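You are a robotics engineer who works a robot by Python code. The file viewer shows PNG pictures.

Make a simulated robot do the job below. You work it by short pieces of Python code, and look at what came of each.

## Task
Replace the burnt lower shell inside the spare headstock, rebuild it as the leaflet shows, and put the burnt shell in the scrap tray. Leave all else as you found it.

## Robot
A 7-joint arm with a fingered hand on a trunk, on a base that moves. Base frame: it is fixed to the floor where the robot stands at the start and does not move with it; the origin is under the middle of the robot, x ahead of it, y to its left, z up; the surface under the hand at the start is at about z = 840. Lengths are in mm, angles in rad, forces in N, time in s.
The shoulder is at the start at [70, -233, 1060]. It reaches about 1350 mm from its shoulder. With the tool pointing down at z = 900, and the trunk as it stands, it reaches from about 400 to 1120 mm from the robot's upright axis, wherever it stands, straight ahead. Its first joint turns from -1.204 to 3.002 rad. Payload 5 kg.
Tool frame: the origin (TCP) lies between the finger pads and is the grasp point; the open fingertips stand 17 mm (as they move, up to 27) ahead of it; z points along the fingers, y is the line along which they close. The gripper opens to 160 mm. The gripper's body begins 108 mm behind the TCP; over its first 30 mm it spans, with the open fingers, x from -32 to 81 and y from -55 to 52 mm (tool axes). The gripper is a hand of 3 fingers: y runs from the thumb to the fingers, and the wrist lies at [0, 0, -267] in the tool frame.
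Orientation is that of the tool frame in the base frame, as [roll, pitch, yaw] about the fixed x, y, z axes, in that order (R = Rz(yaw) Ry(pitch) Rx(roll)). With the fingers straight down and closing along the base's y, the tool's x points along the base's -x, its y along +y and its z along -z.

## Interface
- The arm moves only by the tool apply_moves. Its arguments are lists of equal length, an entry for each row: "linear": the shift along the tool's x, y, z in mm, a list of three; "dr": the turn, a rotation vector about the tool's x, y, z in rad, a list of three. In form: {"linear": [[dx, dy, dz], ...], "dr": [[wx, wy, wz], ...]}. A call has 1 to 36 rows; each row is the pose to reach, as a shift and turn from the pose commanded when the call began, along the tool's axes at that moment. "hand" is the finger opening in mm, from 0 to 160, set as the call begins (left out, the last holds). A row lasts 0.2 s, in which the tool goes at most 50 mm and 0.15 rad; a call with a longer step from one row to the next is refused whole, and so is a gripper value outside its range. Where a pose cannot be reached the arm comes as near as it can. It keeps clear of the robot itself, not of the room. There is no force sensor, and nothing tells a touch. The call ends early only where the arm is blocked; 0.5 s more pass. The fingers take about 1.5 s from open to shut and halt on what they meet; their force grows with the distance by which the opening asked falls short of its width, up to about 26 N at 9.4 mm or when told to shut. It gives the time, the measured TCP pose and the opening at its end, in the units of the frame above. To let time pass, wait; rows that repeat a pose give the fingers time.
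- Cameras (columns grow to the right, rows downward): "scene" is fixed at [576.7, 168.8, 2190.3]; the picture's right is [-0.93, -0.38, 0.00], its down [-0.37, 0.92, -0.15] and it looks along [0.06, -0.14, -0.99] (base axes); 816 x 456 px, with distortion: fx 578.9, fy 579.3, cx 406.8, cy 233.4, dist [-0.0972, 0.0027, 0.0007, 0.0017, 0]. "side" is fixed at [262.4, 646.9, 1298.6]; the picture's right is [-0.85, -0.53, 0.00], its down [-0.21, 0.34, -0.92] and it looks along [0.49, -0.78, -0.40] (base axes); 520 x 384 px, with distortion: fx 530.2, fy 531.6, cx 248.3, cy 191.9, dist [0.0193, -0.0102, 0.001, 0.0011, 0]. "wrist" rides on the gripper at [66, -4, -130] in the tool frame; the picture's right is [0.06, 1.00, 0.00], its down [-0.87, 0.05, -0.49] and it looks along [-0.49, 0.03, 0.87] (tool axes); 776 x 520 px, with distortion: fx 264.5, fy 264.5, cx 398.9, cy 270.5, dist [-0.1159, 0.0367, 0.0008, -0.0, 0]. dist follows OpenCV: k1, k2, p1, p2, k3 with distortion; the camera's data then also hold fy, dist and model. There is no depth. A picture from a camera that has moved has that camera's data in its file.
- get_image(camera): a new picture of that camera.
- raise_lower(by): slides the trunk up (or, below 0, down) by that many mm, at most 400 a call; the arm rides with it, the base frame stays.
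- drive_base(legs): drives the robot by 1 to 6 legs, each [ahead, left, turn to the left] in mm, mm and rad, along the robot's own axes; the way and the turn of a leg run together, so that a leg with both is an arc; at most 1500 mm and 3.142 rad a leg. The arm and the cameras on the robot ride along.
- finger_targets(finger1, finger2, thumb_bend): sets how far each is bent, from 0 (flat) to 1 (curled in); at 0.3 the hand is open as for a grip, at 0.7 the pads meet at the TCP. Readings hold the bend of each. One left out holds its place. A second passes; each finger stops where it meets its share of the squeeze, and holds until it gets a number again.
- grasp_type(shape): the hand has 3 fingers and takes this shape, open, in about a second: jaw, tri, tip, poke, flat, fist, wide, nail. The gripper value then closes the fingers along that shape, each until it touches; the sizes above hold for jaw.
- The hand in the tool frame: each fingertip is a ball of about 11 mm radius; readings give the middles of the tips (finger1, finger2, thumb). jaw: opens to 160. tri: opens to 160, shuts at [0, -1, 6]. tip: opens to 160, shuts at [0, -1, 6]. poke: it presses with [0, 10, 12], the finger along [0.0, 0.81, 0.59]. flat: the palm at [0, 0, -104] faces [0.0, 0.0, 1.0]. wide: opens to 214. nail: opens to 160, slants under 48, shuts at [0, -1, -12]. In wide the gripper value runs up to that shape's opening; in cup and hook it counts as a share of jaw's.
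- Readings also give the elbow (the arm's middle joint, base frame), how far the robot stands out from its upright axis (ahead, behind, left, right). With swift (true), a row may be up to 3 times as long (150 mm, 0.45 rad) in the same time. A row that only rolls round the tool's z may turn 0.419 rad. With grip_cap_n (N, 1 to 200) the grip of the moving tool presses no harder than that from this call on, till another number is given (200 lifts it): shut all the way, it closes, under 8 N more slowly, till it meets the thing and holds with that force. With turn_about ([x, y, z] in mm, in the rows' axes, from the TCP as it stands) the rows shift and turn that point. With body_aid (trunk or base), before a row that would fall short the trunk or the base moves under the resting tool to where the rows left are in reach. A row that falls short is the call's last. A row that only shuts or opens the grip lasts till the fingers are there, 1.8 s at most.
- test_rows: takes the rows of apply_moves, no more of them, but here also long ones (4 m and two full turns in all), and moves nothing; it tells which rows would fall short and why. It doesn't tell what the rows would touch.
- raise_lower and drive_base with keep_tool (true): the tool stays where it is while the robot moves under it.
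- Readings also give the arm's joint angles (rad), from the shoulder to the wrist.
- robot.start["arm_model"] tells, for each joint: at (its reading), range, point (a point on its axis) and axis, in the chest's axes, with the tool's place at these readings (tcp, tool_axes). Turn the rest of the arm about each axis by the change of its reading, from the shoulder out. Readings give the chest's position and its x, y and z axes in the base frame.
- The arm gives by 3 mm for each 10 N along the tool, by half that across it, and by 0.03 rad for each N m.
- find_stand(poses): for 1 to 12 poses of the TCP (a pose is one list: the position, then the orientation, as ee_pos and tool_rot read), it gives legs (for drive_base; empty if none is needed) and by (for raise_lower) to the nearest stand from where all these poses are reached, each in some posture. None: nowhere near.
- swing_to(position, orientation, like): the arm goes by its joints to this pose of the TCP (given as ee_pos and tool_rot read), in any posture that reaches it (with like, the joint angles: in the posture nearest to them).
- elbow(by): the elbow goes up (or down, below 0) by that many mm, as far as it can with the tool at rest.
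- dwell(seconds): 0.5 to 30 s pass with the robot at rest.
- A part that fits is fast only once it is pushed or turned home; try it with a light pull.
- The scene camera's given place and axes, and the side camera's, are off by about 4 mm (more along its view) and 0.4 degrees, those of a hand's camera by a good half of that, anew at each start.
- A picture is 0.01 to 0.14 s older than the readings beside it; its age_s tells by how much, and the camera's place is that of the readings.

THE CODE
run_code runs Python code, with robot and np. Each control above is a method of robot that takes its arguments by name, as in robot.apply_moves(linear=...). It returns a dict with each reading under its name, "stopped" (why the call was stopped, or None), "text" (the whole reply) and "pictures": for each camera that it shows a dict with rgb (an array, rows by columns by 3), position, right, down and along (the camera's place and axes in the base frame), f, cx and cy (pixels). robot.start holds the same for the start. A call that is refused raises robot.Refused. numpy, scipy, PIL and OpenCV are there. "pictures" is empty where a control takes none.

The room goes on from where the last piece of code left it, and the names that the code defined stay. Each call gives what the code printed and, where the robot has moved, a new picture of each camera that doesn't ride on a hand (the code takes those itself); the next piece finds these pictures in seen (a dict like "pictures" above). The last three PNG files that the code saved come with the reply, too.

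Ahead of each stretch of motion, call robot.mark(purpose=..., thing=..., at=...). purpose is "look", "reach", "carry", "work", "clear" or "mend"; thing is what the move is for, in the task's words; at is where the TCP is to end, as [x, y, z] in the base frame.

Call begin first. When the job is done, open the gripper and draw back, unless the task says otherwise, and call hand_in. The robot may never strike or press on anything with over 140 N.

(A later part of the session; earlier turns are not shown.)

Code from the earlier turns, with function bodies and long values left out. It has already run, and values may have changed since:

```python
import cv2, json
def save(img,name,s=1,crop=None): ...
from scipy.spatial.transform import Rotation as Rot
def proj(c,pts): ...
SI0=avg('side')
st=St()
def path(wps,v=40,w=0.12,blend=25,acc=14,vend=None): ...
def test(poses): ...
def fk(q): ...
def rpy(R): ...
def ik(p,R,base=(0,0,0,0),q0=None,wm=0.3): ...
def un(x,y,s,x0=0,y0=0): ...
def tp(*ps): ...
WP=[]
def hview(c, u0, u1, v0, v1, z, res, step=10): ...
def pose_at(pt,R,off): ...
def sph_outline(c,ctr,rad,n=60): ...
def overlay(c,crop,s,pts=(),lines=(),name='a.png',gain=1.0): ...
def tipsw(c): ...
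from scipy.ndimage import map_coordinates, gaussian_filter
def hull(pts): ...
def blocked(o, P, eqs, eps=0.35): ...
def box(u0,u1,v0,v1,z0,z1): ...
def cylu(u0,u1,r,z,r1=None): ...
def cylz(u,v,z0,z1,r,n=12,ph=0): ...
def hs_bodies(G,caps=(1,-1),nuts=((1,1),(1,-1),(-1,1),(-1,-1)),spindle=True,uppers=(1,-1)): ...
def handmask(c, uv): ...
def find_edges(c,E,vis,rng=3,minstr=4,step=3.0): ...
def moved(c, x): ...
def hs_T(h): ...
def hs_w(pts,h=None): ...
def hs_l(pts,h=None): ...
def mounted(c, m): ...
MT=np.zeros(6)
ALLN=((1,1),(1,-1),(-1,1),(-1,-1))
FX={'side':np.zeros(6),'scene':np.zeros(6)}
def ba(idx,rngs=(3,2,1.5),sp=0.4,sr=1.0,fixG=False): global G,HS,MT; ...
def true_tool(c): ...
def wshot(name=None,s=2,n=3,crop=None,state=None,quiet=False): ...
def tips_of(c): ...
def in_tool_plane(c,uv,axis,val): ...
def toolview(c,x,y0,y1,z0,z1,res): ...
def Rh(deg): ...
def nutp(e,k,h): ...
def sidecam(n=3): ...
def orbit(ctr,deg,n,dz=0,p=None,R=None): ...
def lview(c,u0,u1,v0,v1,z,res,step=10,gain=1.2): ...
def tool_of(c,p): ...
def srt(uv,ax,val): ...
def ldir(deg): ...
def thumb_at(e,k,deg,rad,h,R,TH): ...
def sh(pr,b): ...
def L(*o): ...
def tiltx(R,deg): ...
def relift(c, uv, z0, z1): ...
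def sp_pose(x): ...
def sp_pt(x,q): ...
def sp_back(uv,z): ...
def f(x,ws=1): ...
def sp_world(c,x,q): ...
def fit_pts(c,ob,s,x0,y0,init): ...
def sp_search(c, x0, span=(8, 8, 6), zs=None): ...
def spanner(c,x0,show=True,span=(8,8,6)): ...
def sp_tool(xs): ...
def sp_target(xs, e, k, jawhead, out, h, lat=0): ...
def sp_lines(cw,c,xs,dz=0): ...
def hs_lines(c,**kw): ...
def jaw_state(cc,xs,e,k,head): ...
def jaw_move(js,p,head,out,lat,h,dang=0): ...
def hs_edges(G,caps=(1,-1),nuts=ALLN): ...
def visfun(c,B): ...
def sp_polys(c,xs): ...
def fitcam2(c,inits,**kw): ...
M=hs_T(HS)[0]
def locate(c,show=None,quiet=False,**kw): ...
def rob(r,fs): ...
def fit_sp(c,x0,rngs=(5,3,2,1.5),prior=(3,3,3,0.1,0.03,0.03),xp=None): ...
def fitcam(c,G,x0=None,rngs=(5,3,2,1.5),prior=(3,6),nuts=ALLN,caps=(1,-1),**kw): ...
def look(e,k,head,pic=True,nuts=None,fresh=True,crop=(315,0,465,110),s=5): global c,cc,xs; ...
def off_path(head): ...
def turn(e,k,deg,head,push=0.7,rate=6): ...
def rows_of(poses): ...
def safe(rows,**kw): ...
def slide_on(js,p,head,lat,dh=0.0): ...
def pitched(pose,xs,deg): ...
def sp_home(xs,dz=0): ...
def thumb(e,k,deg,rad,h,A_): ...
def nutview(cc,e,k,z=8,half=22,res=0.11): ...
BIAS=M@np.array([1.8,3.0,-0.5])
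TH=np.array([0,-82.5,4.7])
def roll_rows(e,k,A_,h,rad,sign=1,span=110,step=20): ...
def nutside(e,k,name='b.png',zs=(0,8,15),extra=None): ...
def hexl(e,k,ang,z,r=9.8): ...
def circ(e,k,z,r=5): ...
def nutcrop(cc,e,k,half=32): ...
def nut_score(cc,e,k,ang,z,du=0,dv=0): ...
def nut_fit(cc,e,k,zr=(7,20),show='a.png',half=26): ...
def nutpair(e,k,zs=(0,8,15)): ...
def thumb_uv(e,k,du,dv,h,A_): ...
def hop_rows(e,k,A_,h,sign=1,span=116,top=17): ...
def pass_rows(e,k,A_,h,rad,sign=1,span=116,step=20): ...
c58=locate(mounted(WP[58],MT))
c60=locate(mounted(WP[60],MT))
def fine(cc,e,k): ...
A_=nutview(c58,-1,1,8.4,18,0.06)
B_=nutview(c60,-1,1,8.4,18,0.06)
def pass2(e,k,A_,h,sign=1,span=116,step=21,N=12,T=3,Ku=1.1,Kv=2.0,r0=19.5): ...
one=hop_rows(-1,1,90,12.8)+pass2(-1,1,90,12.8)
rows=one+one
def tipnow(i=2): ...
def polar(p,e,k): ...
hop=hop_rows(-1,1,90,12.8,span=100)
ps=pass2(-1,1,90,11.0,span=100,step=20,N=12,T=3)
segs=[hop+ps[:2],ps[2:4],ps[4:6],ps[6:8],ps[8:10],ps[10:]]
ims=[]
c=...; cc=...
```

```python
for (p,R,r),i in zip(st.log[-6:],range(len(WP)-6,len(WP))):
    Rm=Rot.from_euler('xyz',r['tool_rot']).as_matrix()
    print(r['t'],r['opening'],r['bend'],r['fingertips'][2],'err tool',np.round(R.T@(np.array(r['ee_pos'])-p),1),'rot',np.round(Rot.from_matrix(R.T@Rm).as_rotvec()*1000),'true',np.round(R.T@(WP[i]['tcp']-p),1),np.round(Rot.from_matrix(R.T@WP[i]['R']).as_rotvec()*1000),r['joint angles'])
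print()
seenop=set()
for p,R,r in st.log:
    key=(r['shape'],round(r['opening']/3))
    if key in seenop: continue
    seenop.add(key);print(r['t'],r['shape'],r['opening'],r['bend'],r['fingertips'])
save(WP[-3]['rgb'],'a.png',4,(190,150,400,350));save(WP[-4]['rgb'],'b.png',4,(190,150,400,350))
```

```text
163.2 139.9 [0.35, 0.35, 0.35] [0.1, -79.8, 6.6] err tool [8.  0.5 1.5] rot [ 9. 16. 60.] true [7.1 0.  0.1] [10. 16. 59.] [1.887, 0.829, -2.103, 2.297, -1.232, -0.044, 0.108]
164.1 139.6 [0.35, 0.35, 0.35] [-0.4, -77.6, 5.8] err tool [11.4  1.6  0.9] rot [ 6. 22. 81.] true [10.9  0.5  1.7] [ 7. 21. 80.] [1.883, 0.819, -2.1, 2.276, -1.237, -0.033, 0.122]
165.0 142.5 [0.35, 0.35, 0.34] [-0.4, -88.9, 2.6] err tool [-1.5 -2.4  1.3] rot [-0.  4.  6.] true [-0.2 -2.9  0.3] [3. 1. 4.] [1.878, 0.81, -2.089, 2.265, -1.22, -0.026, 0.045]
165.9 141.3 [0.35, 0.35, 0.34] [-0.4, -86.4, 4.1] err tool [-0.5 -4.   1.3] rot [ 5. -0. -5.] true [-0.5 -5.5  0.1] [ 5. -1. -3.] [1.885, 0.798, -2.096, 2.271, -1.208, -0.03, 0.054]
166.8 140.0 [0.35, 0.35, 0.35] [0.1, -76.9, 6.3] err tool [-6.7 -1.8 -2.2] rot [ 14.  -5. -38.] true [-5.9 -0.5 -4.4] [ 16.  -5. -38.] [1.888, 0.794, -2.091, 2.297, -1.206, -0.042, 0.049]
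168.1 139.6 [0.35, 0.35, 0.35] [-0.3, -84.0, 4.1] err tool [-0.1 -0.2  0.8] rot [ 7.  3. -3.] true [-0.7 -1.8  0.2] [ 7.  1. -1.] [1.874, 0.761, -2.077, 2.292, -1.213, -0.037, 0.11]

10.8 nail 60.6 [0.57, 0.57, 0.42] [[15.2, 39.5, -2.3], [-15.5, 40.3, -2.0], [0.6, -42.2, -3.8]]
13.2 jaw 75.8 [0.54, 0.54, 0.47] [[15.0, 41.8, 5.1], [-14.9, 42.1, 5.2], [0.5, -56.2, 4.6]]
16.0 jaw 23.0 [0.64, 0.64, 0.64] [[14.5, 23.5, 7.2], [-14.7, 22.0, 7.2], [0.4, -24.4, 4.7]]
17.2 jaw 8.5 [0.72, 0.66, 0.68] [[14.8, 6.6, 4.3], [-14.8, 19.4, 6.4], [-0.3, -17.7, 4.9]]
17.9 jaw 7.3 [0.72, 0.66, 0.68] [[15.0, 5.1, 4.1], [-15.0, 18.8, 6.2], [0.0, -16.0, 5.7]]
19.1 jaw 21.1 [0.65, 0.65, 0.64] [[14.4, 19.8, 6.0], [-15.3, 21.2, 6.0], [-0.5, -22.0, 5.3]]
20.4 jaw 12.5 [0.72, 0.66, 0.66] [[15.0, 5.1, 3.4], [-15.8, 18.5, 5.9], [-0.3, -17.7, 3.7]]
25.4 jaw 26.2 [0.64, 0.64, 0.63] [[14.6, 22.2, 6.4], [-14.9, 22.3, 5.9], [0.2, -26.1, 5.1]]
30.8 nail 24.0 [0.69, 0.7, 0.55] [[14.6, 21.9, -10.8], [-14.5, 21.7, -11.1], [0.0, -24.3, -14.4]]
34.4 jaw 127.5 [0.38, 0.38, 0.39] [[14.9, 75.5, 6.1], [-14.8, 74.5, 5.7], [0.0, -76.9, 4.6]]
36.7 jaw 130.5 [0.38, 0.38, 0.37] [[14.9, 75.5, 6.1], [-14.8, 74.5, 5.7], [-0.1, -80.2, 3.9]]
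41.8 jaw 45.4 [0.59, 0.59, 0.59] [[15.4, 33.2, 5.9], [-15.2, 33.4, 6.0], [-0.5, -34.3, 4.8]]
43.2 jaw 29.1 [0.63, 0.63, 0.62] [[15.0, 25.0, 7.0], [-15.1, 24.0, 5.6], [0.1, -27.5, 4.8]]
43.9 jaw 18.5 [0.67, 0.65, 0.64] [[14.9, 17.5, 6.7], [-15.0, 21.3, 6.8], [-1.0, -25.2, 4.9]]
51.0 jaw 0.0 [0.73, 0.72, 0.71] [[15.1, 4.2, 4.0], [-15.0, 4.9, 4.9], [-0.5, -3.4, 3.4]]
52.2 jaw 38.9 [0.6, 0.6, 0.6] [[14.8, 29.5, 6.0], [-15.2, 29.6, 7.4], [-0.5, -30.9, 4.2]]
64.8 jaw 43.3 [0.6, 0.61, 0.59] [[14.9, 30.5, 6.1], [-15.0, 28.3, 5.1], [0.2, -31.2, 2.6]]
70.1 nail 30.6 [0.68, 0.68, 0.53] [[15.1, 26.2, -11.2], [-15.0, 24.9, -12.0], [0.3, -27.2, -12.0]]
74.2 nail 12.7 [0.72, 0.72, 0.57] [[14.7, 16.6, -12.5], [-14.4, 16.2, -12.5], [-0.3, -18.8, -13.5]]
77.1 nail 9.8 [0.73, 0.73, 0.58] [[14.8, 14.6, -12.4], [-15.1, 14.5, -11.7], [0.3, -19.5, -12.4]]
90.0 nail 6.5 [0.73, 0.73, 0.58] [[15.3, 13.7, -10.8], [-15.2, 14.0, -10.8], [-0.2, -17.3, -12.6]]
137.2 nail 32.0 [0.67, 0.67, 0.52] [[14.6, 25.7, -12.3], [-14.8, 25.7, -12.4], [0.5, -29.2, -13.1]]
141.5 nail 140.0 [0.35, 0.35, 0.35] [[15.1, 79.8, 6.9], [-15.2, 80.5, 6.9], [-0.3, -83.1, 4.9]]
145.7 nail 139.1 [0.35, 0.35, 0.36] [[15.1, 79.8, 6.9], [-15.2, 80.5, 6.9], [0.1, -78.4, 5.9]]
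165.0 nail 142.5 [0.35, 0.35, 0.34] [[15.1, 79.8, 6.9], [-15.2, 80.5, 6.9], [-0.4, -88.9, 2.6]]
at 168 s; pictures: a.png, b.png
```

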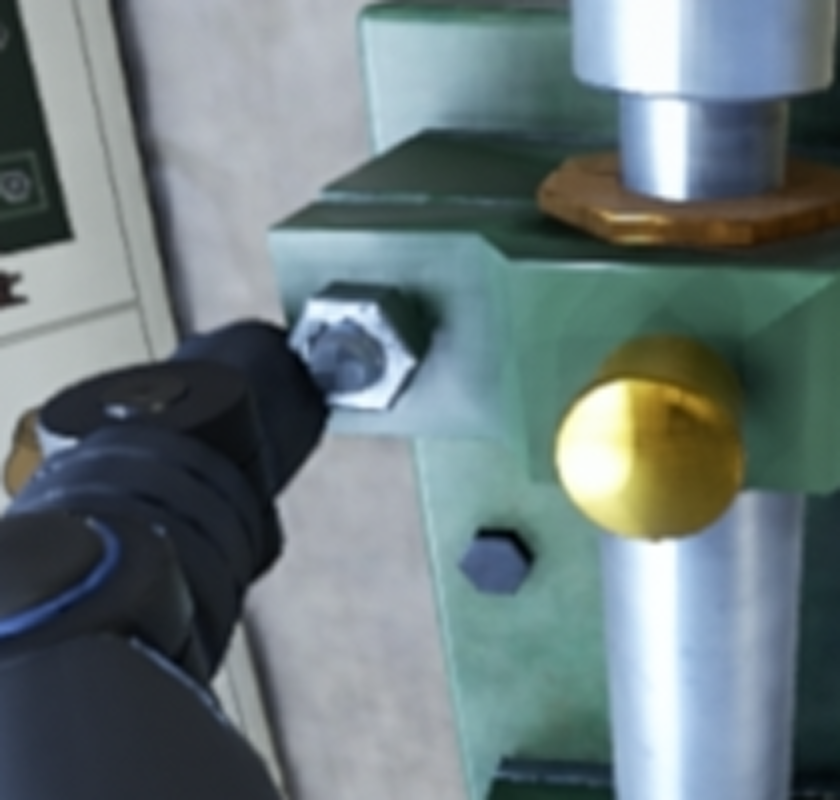

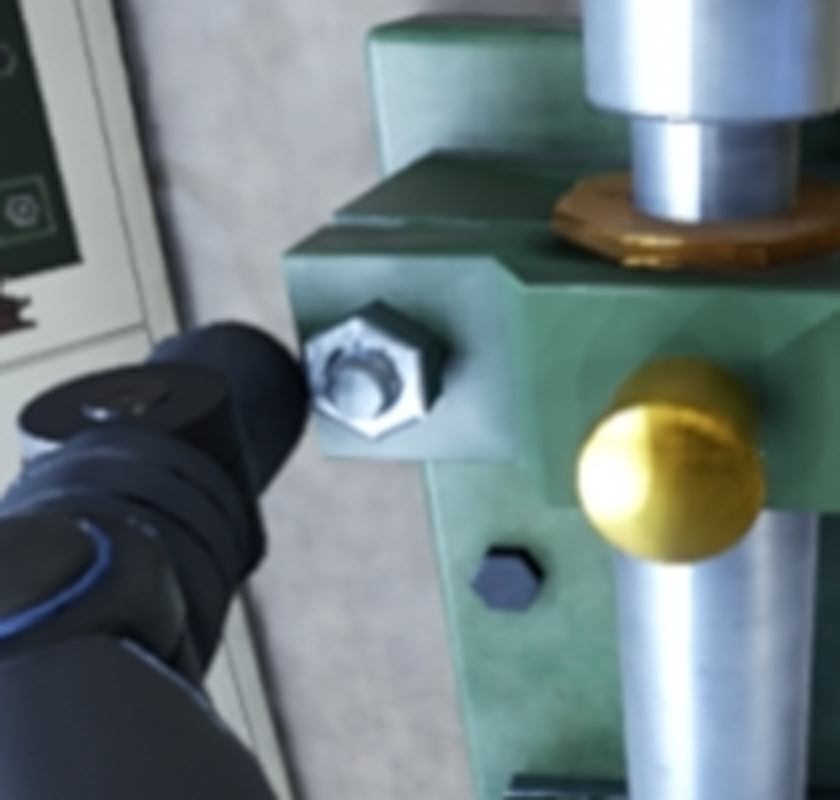

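```python
RACK=[(-13,11),(-7.5,11),(-2,12),(3.5,12),(9,10.5),(14.5,8),(18,15),(9,25),(-3,26),(-13,21)]
def rack(e,k,A_,h,n=1,sign=1,pat=None):
    # sign=1: anticlockwise from above
    return [thumb_uv(e,k,a*k*sign,b*k,h,A_) for i in range(n) for a,b in (pat or RACK)]
def nutz(cc,e,k,show='a.png'):
    from scipy.optimize import minimize
    a,z,s_=nut_fit(cc,e,k,show=show)
    r=minimize(lambda x:-nut_score(cc,e,k,x[0],z,x[1],x[2]),[a+30,0,0],method='Nelder-Mead',options=dict(initial_simplex=np.array([[a+30,0,0],[a+33,0,0],[a+30,.5,0],[a+30,0,.5]])))
    d=hs_l(cc['position'])[:2]-hs_l(nutp(e,k,0))[:2];hd=np.degrees(np.arctan2(-d[1],d[0]))
    def sc(x):
        s=0
        for t in np.arange(hd-75,hd+76,7.5):
            P=nutp(e,k,15)+M[:,0]*x[0]+M[:,1]*x[1]+ldir(t)*4.7;uv,uv2=proj(cc,[P,P+ldir(t)*0.1]);n=(uv2-uv)/np.linalg.norm(uv2-uv)
            s+=sum(map_coordinates(cc['gx'][j],[[uv[1]],[uv[0]]],order=3)[0]*n[0]+map_coordinates(cc['gy'][j],[[uv[1]],[uv[0]]],order=3)[0]*n[1] for j in range(3))
        return s
    r2=minimize(sc,[0,0.3],method='Nelder-Mead',options=dict(initial_simplex=np.array([[0,.3],[.4,.3],[0,.7]])))
    vw=-d/(hs_l(cc['position'])[2]-z);df=r.x[1:]-r2.x
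    print('nut angle',a,'z by cap',z,'z by stud',round(z+df@vw/(vw@vw),2),'sideways',round(df@np.array([vw[1],-vw[0]])/np.linalg.norm(vw),2),'score',s_)
    return a,z
rows=[thumb_uv(-1,1,a,b,13.5,90) for a,b in[(22,15),(11,26),(-3,26),(-13,21)]]+rack(-1,1,90,13.5,3)
robot.mark(purpose='work',thing='far chuck-side cap nut',at=list(map(float,rows[-3][0])))
safe(rows[:-2])
c=wshot(n=8);cc=locate(c)
print(polar(tipsw(cc)[2],-1,1));nutz(cc,-1,1)
a,b=nutpair(-1,1);save(np.hstack([a,b]),'b.png')
```

```text
t 175.0 pos [575.8  12.6 953. ] H [-77.85 -14.96 953.  ] err [ 0.42 -1.47 -0.75] rot err [ 0.  -4.7  9.2] open 138.3 stop None
   tips [[15.1, 79.8, 6.9], [-15.2, 80.5, 6.9], [0.8, -76.2, 6.8]] q [1.885, 0.796, -2.098, 2.239, -1.206, -0.016, 0.021]
pic 68 tcp local [-78.45 -10.26  18.63] off cmd [-0.75  2.24 -0.07] rot [ 0.5 -4.5  6.8]
  fit: tcp shift [ 1.42 -0.02  0.96] rot [-1.44 -1.94  2.04] n 281 md 0.35
[293.3  19.6  13.3]
nut angle 1.5 z by cap 10.84 z by stud 9.97 sideways -0.1 score 43.9
at 175 s; pictures: scene, side, a.png, b.png
```

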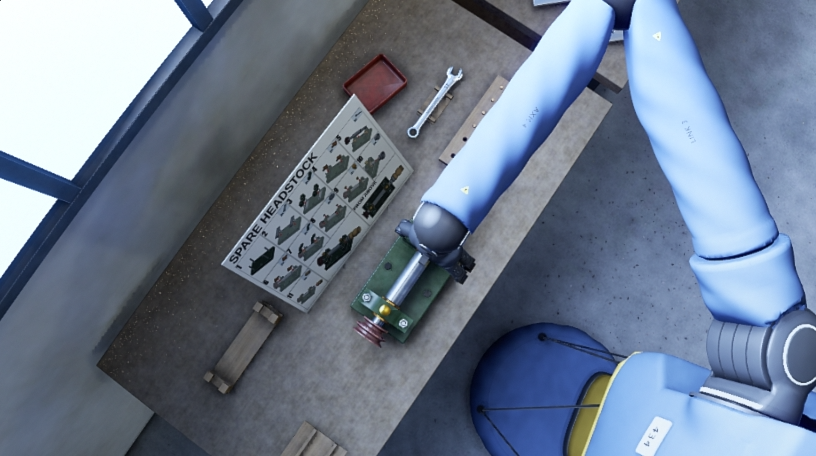

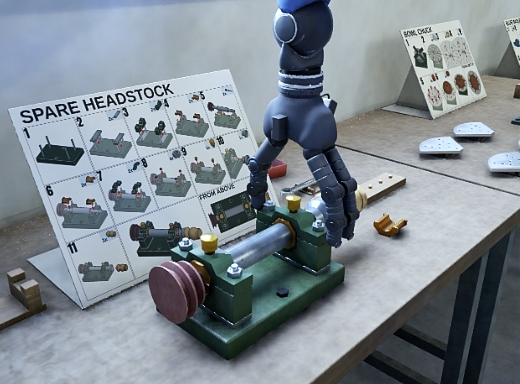

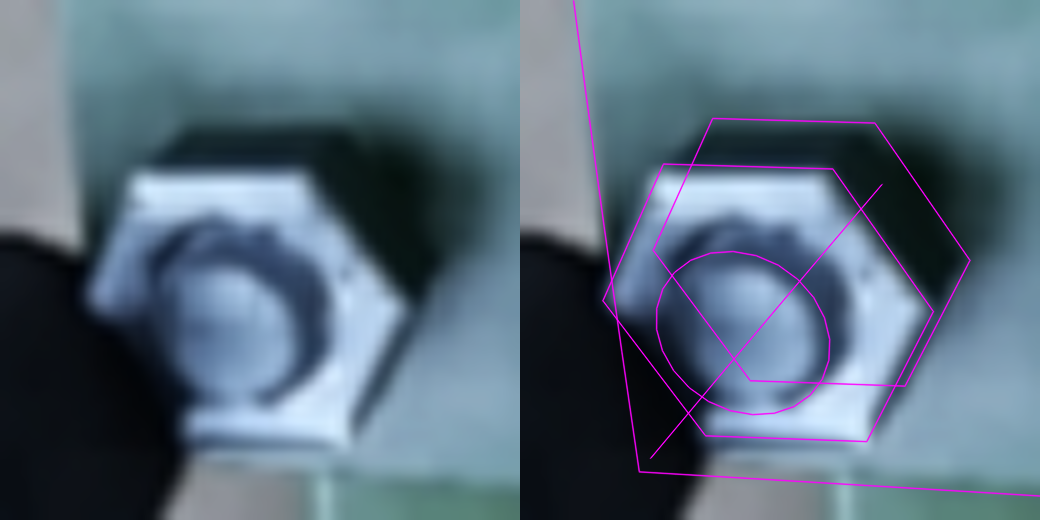

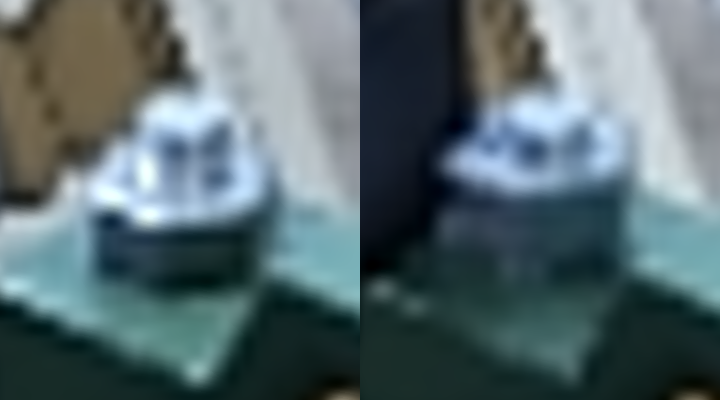

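```python
RACK=[(-14,12),(-8.5,11),(-2.5,12),(3.5,12),(9.5,10.5),(16,8),(22,17),(12,30),(-4,31),(-16,24)]
SB=[b.copy()]
rows=[thumb_uv(-1,1,a,b_,14,90) for a,b_ in[(-3,31),(-16,24)]]+rack(-1,1,90,14,2)
robot.mark(purpose='work',thing='far chuck-side cap nut',at=list(map(float,rows[-2][0])))
safe(rows[:-1])
c=wshot(n=8);cc=locate(c)
print(polar(tipsw(cc)[2],-1,1));nutz(cc,-1,1)
a,b=nutpair(-1,1);SB.append(b);save(np.hstack([a]+SB),'b.png')
```

```text
t 179.7 pos [579.1  -1.1 952.5] H [-90.49  -8.75 952.5 ] err [ 0.65 -1.19 -1.75] rot err [-1.1 -0.4  2.2] open 139.3 stop None
   tips [[15.1, 79.8, 6.9], [-15.2, 80.5, 6.9], [-0.2, -79.9, 6.2]] q [1.888, 0.82, -2.103, 2.231, -1.21, -0.01, -0.005]
pic 69 tcp local [-90.05  -5.4   18.95] off cmd [ 0.65  1.1  -0.25] rot [ 1.2 -1.7  0.4]
  fit: tcp shift [-0.93  0.84 -0.26] rot [-2.26 -1.75  2.04] n 247 md 0.34
[258.2  27.9  12.8]
nut angle 24.0 z by cap 12.61 z by stud 11.06 sideways -0.13 score 49.4
at 180 s; pictures: scene, side, a.png, b.png
```

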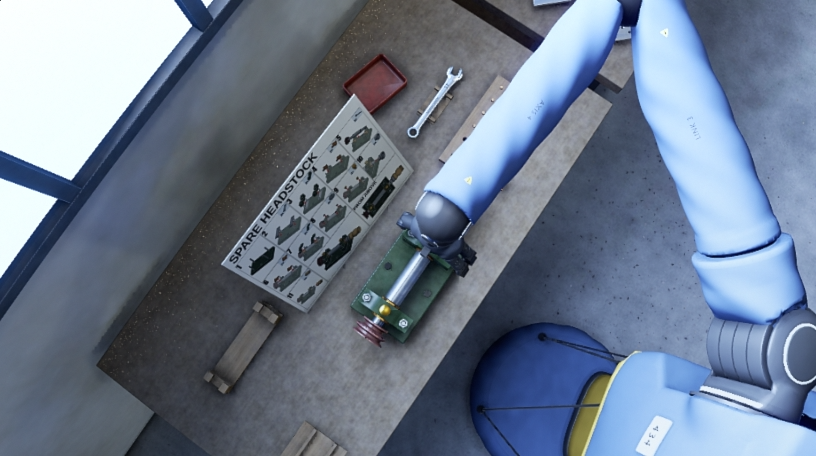

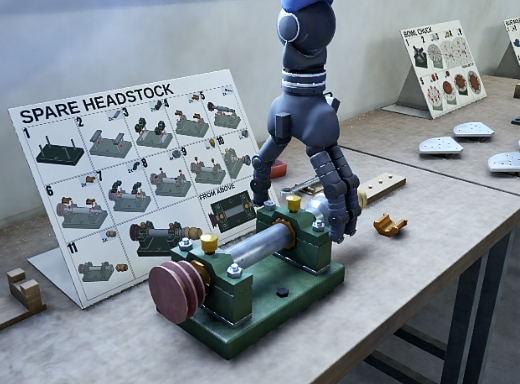

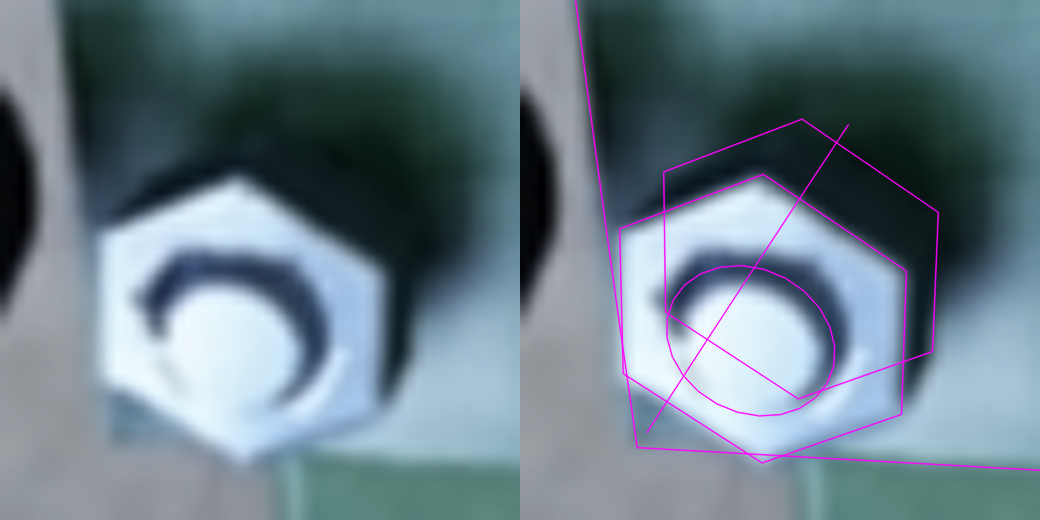

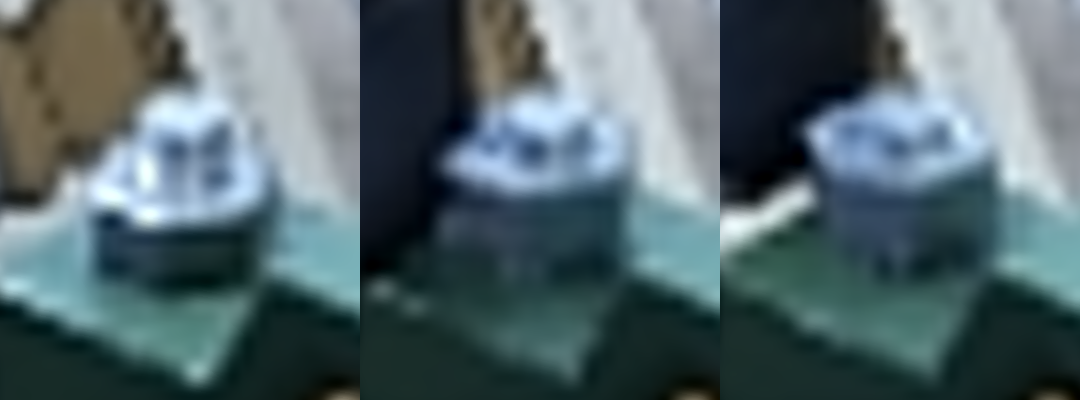

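```python
RK=[RACK[-1]]+RACK[:-1]      # a stroke that starts and ends at the back of the loop
def strokes(e,k,A_,hs,sign=1):
    rows=[]
    for h in hs: rows+=rack(e,k,A_,h,1,sign,RK)
    return rows
rows=strokes(-1,1,90,[14,14,14,14,14.3,14.6])
robot.mark(purpose='work',thing='far chuck-side cap nut',at=list(map(float,rows[-1][0])))
safe(rows)
c=wshot(n=8);cc=locate(c)
print(polar(tipsw(cc)[2],-1,1));print(nut_fit(cc,-1,1,zr=(10,24)))
a,b=nutpair(-1,1);SB.append(b);save(np.hstack([a]+SB[-2:]),'b.png')
```

```text
t 192.7 pos [580.4  -2.  954.2] H [-91.09  -7.28 954.2 ] err [ 1.95 -2.09 -0.65] rot err [-1.1 -0.4  2.2] open 139.5 stop None
   tips [[15.1, 79.8, 6.9], [-15.2, 80.5, 6.9], [-0.3, -82.7, 5.2]] q [1.888, 0.822, -2.094, 2.229, -1.216, -0.005, -0.005]
pic 70 tcp local [-89.07  -3.73  19.98] off cmd [1.63 2.77 0.18] rot [ 1.9 -0.4  1.7]
  fit: tcp shift [-1.33  0.08 -0.1 ] rot [-2.31 -1.73 -0.34] n 260 md 0.34
[260.7  31.5  14.9]
(np.float64(55.8), np.float64(14.49), np.float64(44.8))
at 193 s; pictures: scene, side, a.png, b.png
```

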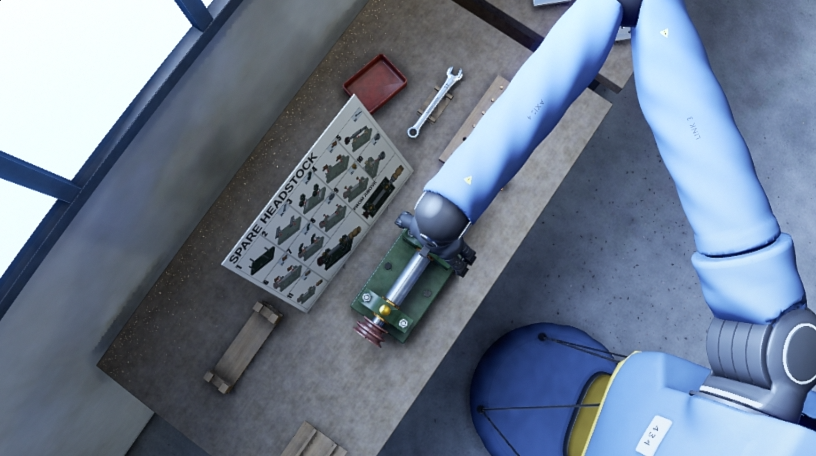

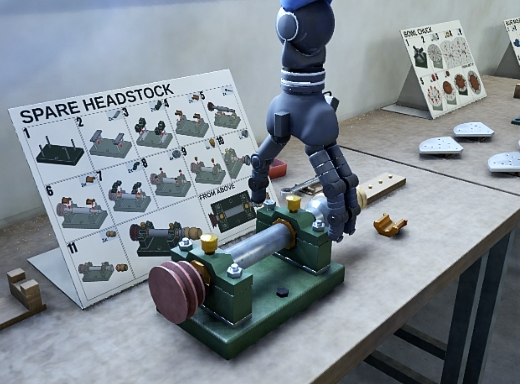

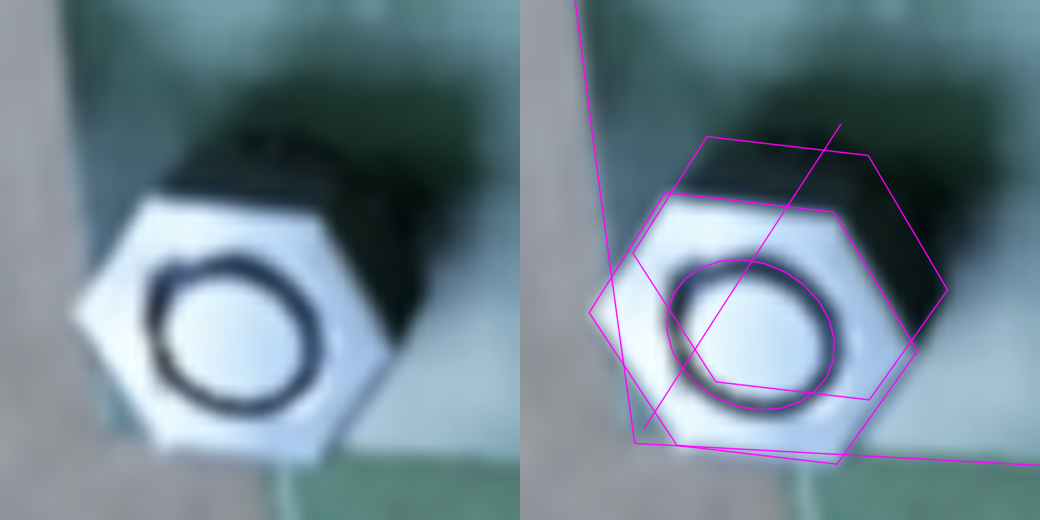

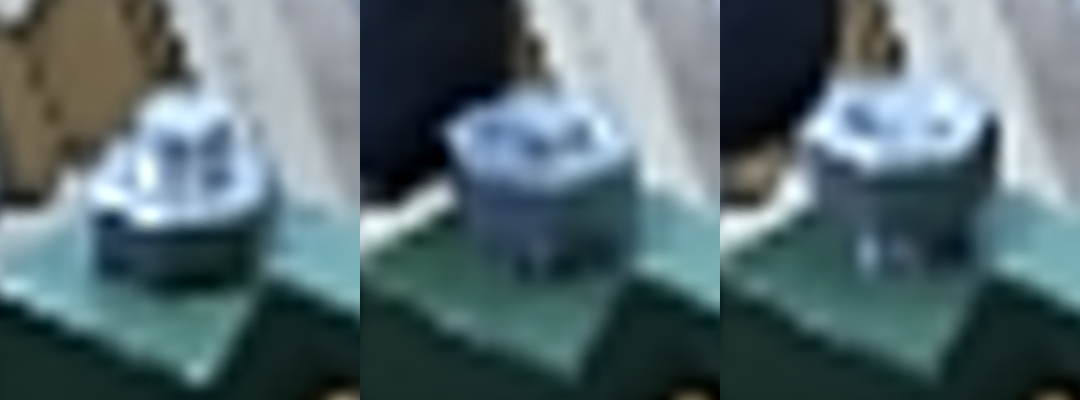

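```python
def sidenut(e,k,zr=(7,24),show=None):
    s_=sidecam(12);return nut_fit(s_,e,k,zr=zr,show=show,half=14)
s0=moved(SI0,FX['side'])
print('start',[nut_fit(s0,e,k,zr=(5,12),show=None) for e,k in ALLN],ALLN)
print('now',[sidenut(e,k) for e,k in ALLN])
rows=strokes(-1,1,90,[13.5,13.5])
robot.mark(purpose='work',thing='far chuck-side cap nut',at=list(map(float,rows[-1][0])))
safe(rows)
c=wshot(n=8);cc=locate(c)
print(polar(tipsw(cc)[2],-1,1));print(nut_fit(cc,-1,1,zr=(10,24)),sidenut(-1,1))
a,b=nutpair(-1,1);SB.append(b);save(np.hstack([a]+SB[-2:]),'b.png')
```

```text
start [(np.float64(50.1), np.float64(8.0), np.float64(55.4)), (np.float64(47.0), np.float64(7.97), np.float64(58.5)), (np.float64(45.9), np.float64(8.04), np.float64(47.9)), (np.float64(34.9), np.float64(8.12), np.float64(51.9))] ((1, 1), (1, -1), (-1, 1), (-1, -1))
now [(np.float64(42.2), np.float64(8.1), np.float64(60.2)), (np.float64(49.7), np.float64(8.1), np.float64(58.2)), (np.float64(56.4), np.float64(14.0), np.float64(53.5)), (np.float64(26.4), np.float64(8.54), np.float64(53.5))]
t 197.1 pos [578.4   0.8 952.3] H [-88.79  -9.85 952.3 ] err [-0.05  0.71 -1.45] rot err [-1.1 -0.4  2.2] open 138.4 stop None
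   tips [[15.1, 79.8, 6.9], [-15.2, 80.5, 6.9], [-0.8, -78.6, 6.6]] q [1.888, 0.817, -2.108, 2.232, -1.204, -0.014, -0.002]
pic 71 tcp local [-90.2   -6.09  16.38] off cmd [ 0.5   0.41 -2.32] rot [ 0.3 -0.2  2.1]
  fit: tcp shift [0.11 0.59 1.42] rot [-0.71 -2.28  0.15] n 249 md 0.33
[260.5  25.5  11.4]
(np.float64(55.3), np.float64(14.39), np.float64(44.2)) (np.float64(56.5), np.float64(13.66), np.float64(48.8))
at 197 s; pictures: scene, side, a.png, b.png
```

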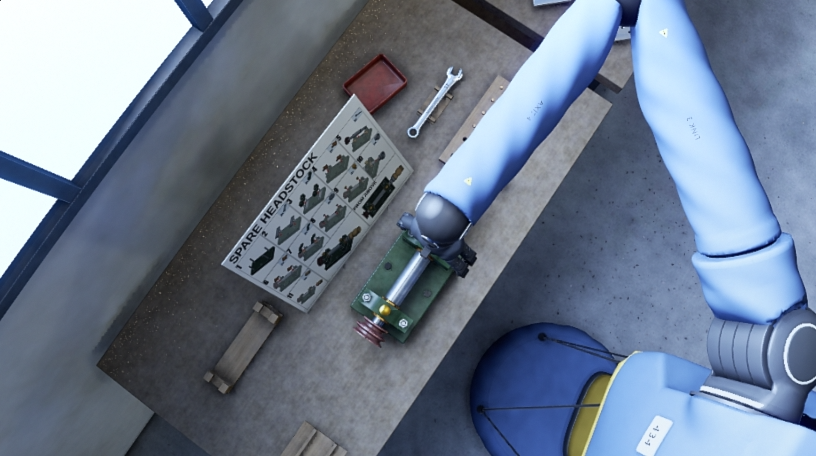

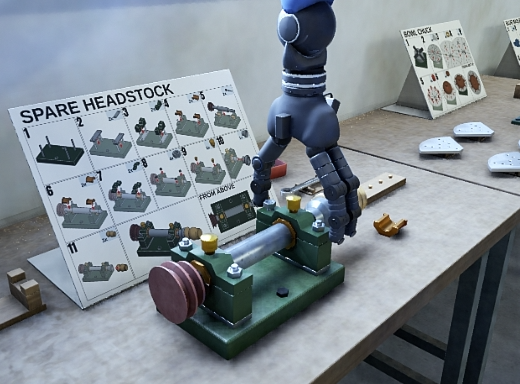

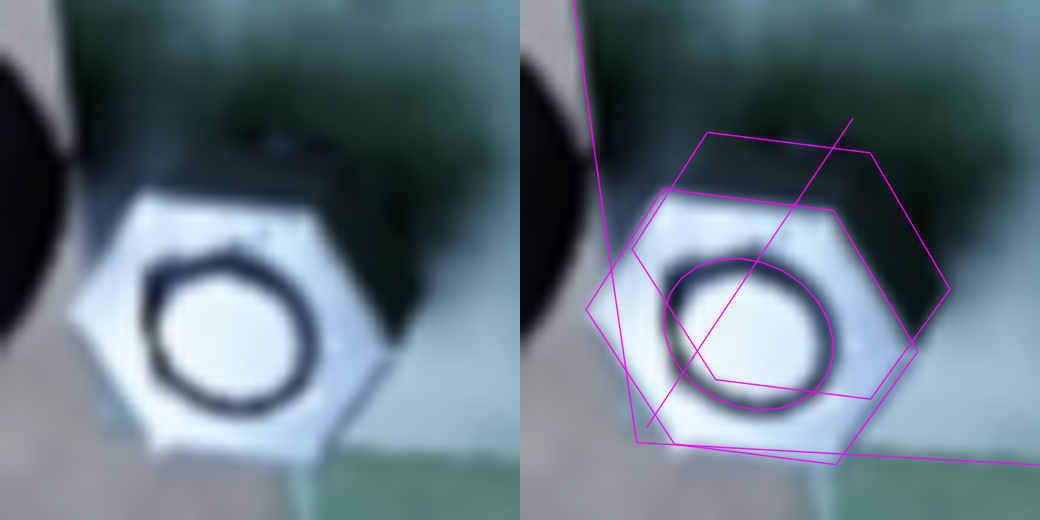

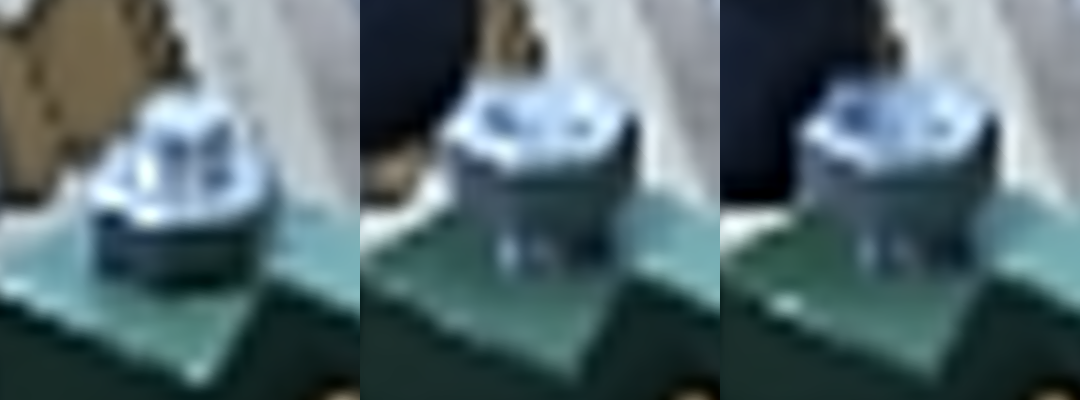

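```python
p,R=thumb_uv(1,1,-16,26,14,90)
pm,_=thumb_uv(-1,1,30,35,16,90)
robot.mark(purpose='reach',thing='far pulley-side cap nut',at=list(map(float,p)))
safe(path([(pm,R),(p,R)],v=45,blend=15))
c=wshot('a.png',s=1,n=4);cc=locate(c)
print(hs_l(tipsw(cc)[2])-hs_l(nutp(1,1,0)), 'tcp-based', hs_l(cc['tcp']+cc['R']@TH)-hs_l(nutp(1,1,0)))
```

```text
t 199.0 pos [607.5 156.1 953.8] H [ 69.11 -15.36 953.8 ] err [ 0.05  0.82 -0.45] rot err [-1.1 -0.4  0.2] open 139.8 stop None
   tips [[15.1, 79.8, 6.9], [-15.2, 80.5, 6.9], [-0.3, -82.2, 5.2]] q [1.829, 0.515, -2.012, 2.122, -1.196, 0.03, 0.208]
pic 72 tcp local [ 69.22 -10.64  19.23] off cmd [2.12 0.86 0.03] rot [-1.9 -0.4 -0.3]
  fit: tcp shift [0.18 1.06 0.73] rot [-0.35  1.21 -2.34] n 228 md 0.3
[-15.44  24.62  14.74] tcp-based [-15.74  24.92  15.24]
at 199 s; pictures: scene, side, a.png
```

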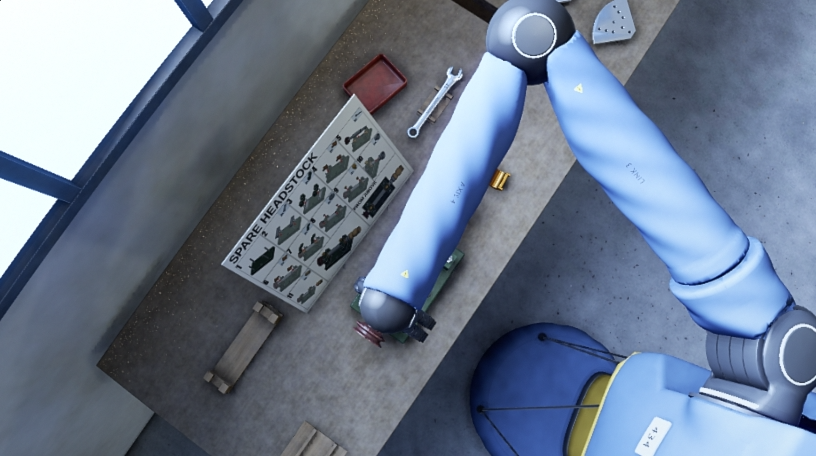

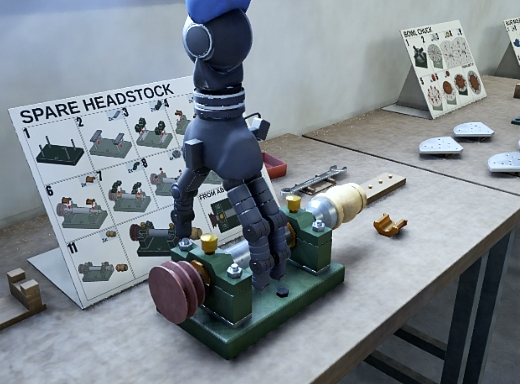

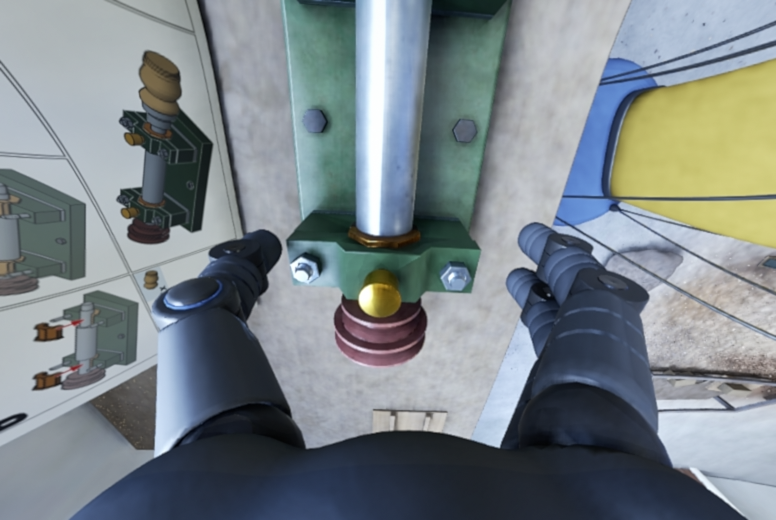

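```python
rows=strokes(1,1,90,[13,13,13,13.3,13.6,14,14])[1:]
robot.mark(purpose='work',thing='far pulley-side cap nut',at=list(map(float,rows[-1][0])))
safe(rows)
c=wshot(n=8);cc=locate(c)
print(polar(tipsw(cc)[2],1,1));print(nut_fit(cc,1,1,zr=(7,16)),sidenut(1,1,zr=(7,16)))
a,b=nutpair(1,1);save(np.hstack([a,b]),'b.png')
```

```text
t 213.8 pos [614.5 166.1 953.7] H [ 80.4  -10.72 953.7 ] err [-0.41  0.17 -0.55] rot err [1.1 0.4 2.2] open 139.1 stop None
   tips [[15.1, 79.8, 6.9], [-15.2, 80.5, 6.9], [0.5, -80.4, 6.3]] q [1.836, 0.494, -2.016, 2.1, -1.185, 0.042, 0.206]
pic 73 tcp local [80.38 -5.22 18.99] off cmd [ 1.28  1.28 -0.21] rot [ 2.  -0.7  1.9]
  fit: tcp shift [-0.65  1.31  0.2 ] rot [-2.01 -0.79  0.5 ] n 233 md 0.29
[259.1  29.   13. ]
(np.float64(30.4), np.float64(13.01), np.float64(41.5)) (np.float64(26.9), np.float64(11.71), np.float64(57.4))
at 214 s; pictures: scene, side, a.png, b.png
```

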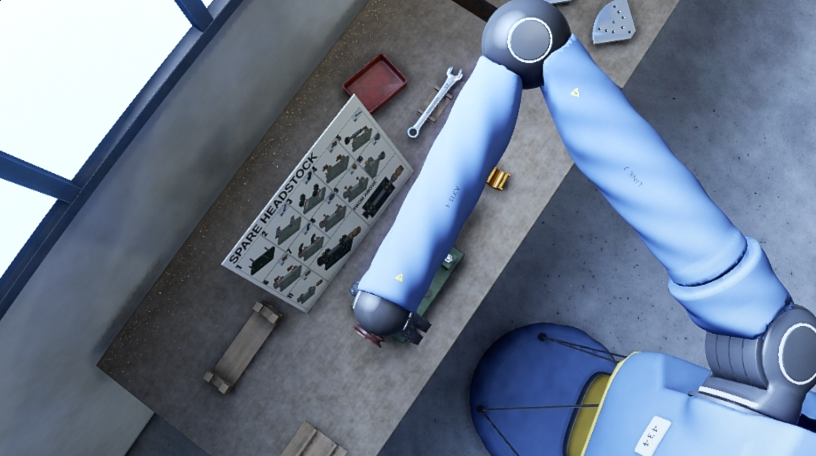

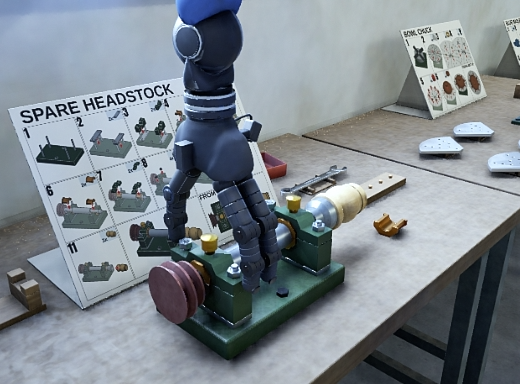

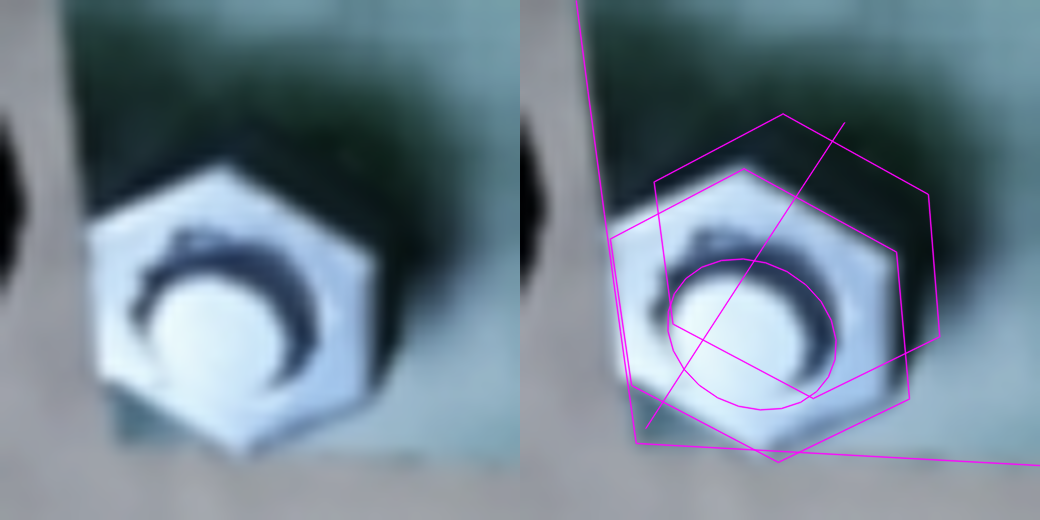

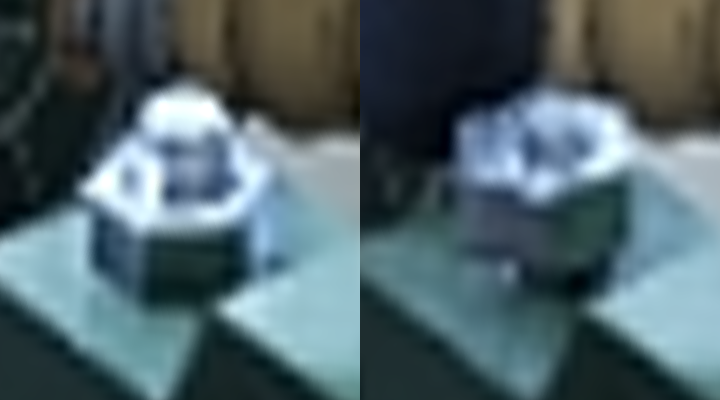

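```python
rows=strokes(1,1,90,[14,14,14,14])
robot.mark(purpose='work',thing='far pulley-side cap nut',at=list(map(float,rows[-1][0])))
safe(rows)
c=wshot(n=8);cc=locate(c)
print(polar(tipsw(cc)[2],1,1));print(nut_fit(cc,1,1,zr=(9,18)),sidenut(1,1,zr=(9,18)))
a,b=nutpair(1,1);save(np.hstack([a,b]),'b.png')
```

```text
t 222.8 pos [615.1 165.2 952.9] H [ 79.65  -9.93 952.9 ] err [ 0.19 -0.73 -1.35] rot err [ 0.8 -0.8  1.2] open 137.7 stop None
   tips [[15.1, 79.8, 6.9], [-15.2, 80.5, 6.9], [-0.3, -77.6, 5.9]] q [1.833, 0.497, -2.012, 2.1, -1.19, 0.04, 0.202]
pic 74 tcp local [78.11 -3.5  19.  ] off cmd [-0.99  3.   -0.2 ] rot [0.7 0.2 0.1]
  fit: tcp shift [ 0.49  0.34 -0.03] rot [-2.27 -1.72  3.09] n 239 md 0.24
[257.7  27.1  13.2]
(np.float64(0.1), np.float64(14.78), np.float64(42.5)) (np.float64(4.2), np.float64(13.37), np.float64(53.9))
at 223 s; pictures: scene, side, a.png, b.png
```

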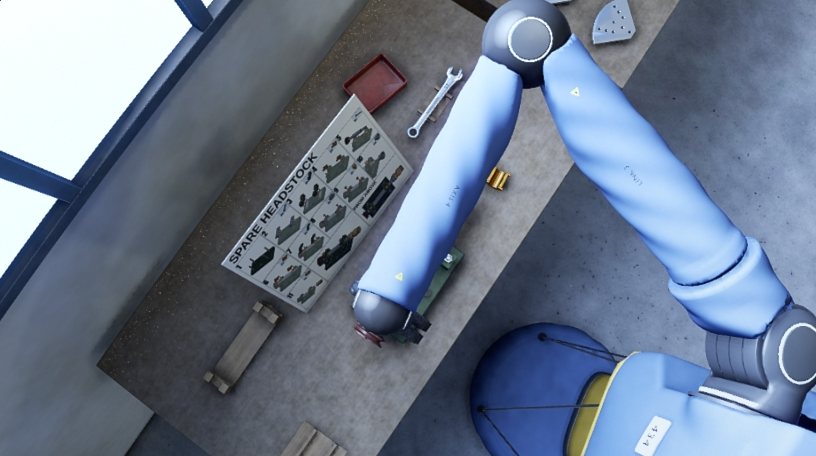

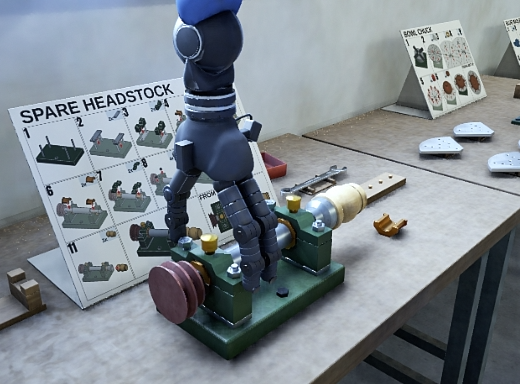

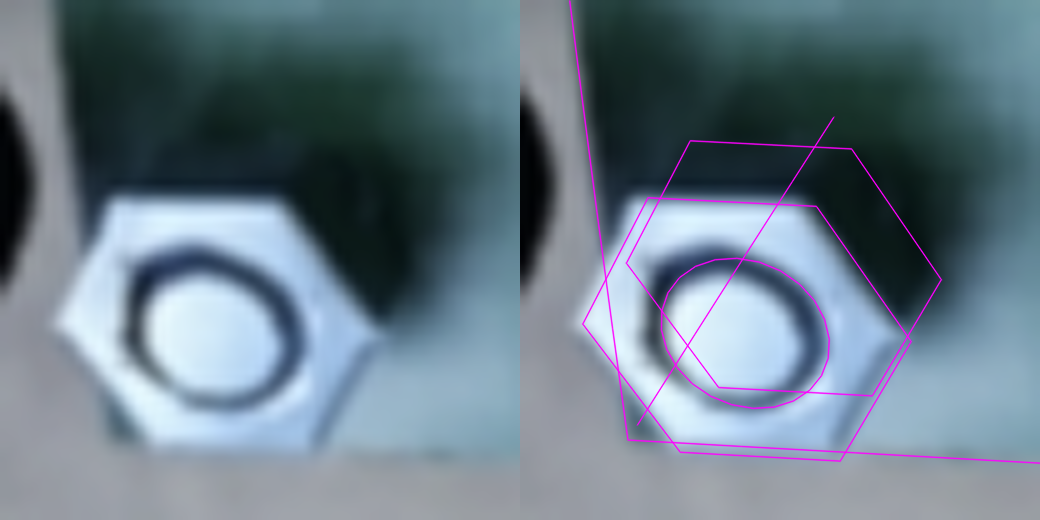

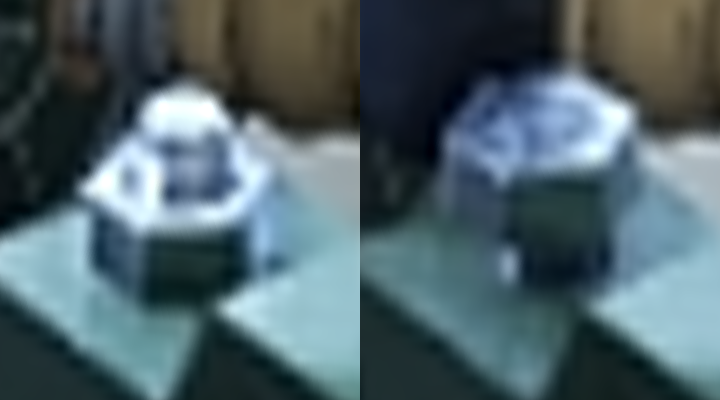

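```python
FM=np.array([0,80.1,6.9])
def fing_uv(e,k,du,dv,h,A_=90):
    R=Rh(A_);return nutp(e,k,h)+M[:,0]*du+M[:,1]*dv-R@FM-BIAS,R
FR=[(16,31),(31,24),(29,11),(23.5,10.5),(17.5,11.5),(11.5,11.5),(5.5,11),(-0.5,10.5),(-6.5,10.5),(-12.5,11.5),(-18.5,11.5),(-24.5,10),(-31,8),(-37,17),(-27,30),(-6,31)]
def fstrokes(e,hs,sign=1): return [fing_uv(e,-1,a*sign,-b,h) for h in hs for a,b in FR]
r1=strokes(1,1,90,[14])[:-1]
robot.mark(purpose='work',thing='far pulley-side cap nut',at=list(map(float,r1[-1][0])))
safe(r1)
print(sidenut(1,1,zr=(9,18)))
rows=fstrokes(1,[12.5,12.5])
robot.mark(purpose='work',thing='near pulley-side cap nut',at=list(map(float,rows[-1][0])))
safe(rows)
c=wshot(n=8);cc=locate(c)
print([hs_l(t)-hs_l(nutp(1,-1,0)) for t in tipsw(cc)[:2]]);print(nut_fit(cc,1,-1,zr=(7,18)),sidenut(1,-1,zr=(7,18)),sidenut(1,1,zr=(9,18)))
a,b=nutpair(1,-1);a2,b2=nutpair(1,1);save(np.hstack([a,b,b2]),'b.png')
```

```text
t 225.1 pos [617.4 180.7 953.4] H [ 95.28 -11.07 953.4 ] err [ 0.03 -1.07 -0.85] rot err [-2.1 -0.1 -0.8] open 137.6 stop None
   tips [[15.1, 79.8, 6.9], [-15.2, 80.5, 6.9], [0.0, -77.1, 6.2]] q [1.826, 0.469, -2.002, 2.084, -1.192, 0.045, 0.218]
(np.float64(23.7), np.float64(14.0), np.float64(69.8))
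t 232.0 pos [619.8 161.9 950.5] H [ 77.46  -4.63 950.5 ] err [ 0.83 -1.09 -4.45] rot err [-3.8  1.4  0.2] open 138.4 stop None
   tips [[14.7, 80.3, 5.6], [-15.3, 80.0, 5.6], [1.0, -81.7, 5.1]] q [1.833, 0.497, -2.019, 2.091, -1.185, 0.04, 0.194]
pic 75 tcp local [78.84  0.31 18.39] off cmd [ 1.74  2.21 -1.51] rot [-2.4  0.6 -0.1]
  fit: tcp shift [-0.18  1.06  0.39] rot [-3.38 -1.22  1.25] n 233 md 0.31
[array([-21.07, -30.91,  13.11]), array([  8.93, -30.64,  12.94])]
(np.float64(25.9), np.float64(8.59), np.float64(32.8)) (np.float64(33.1), np.float64(8.34), np.float64(45.6)) (np.float64(24.9), np.float64(14.03), np.float64(66.4))
at 232 s; pictures: scene, side, a.png, b.png
```

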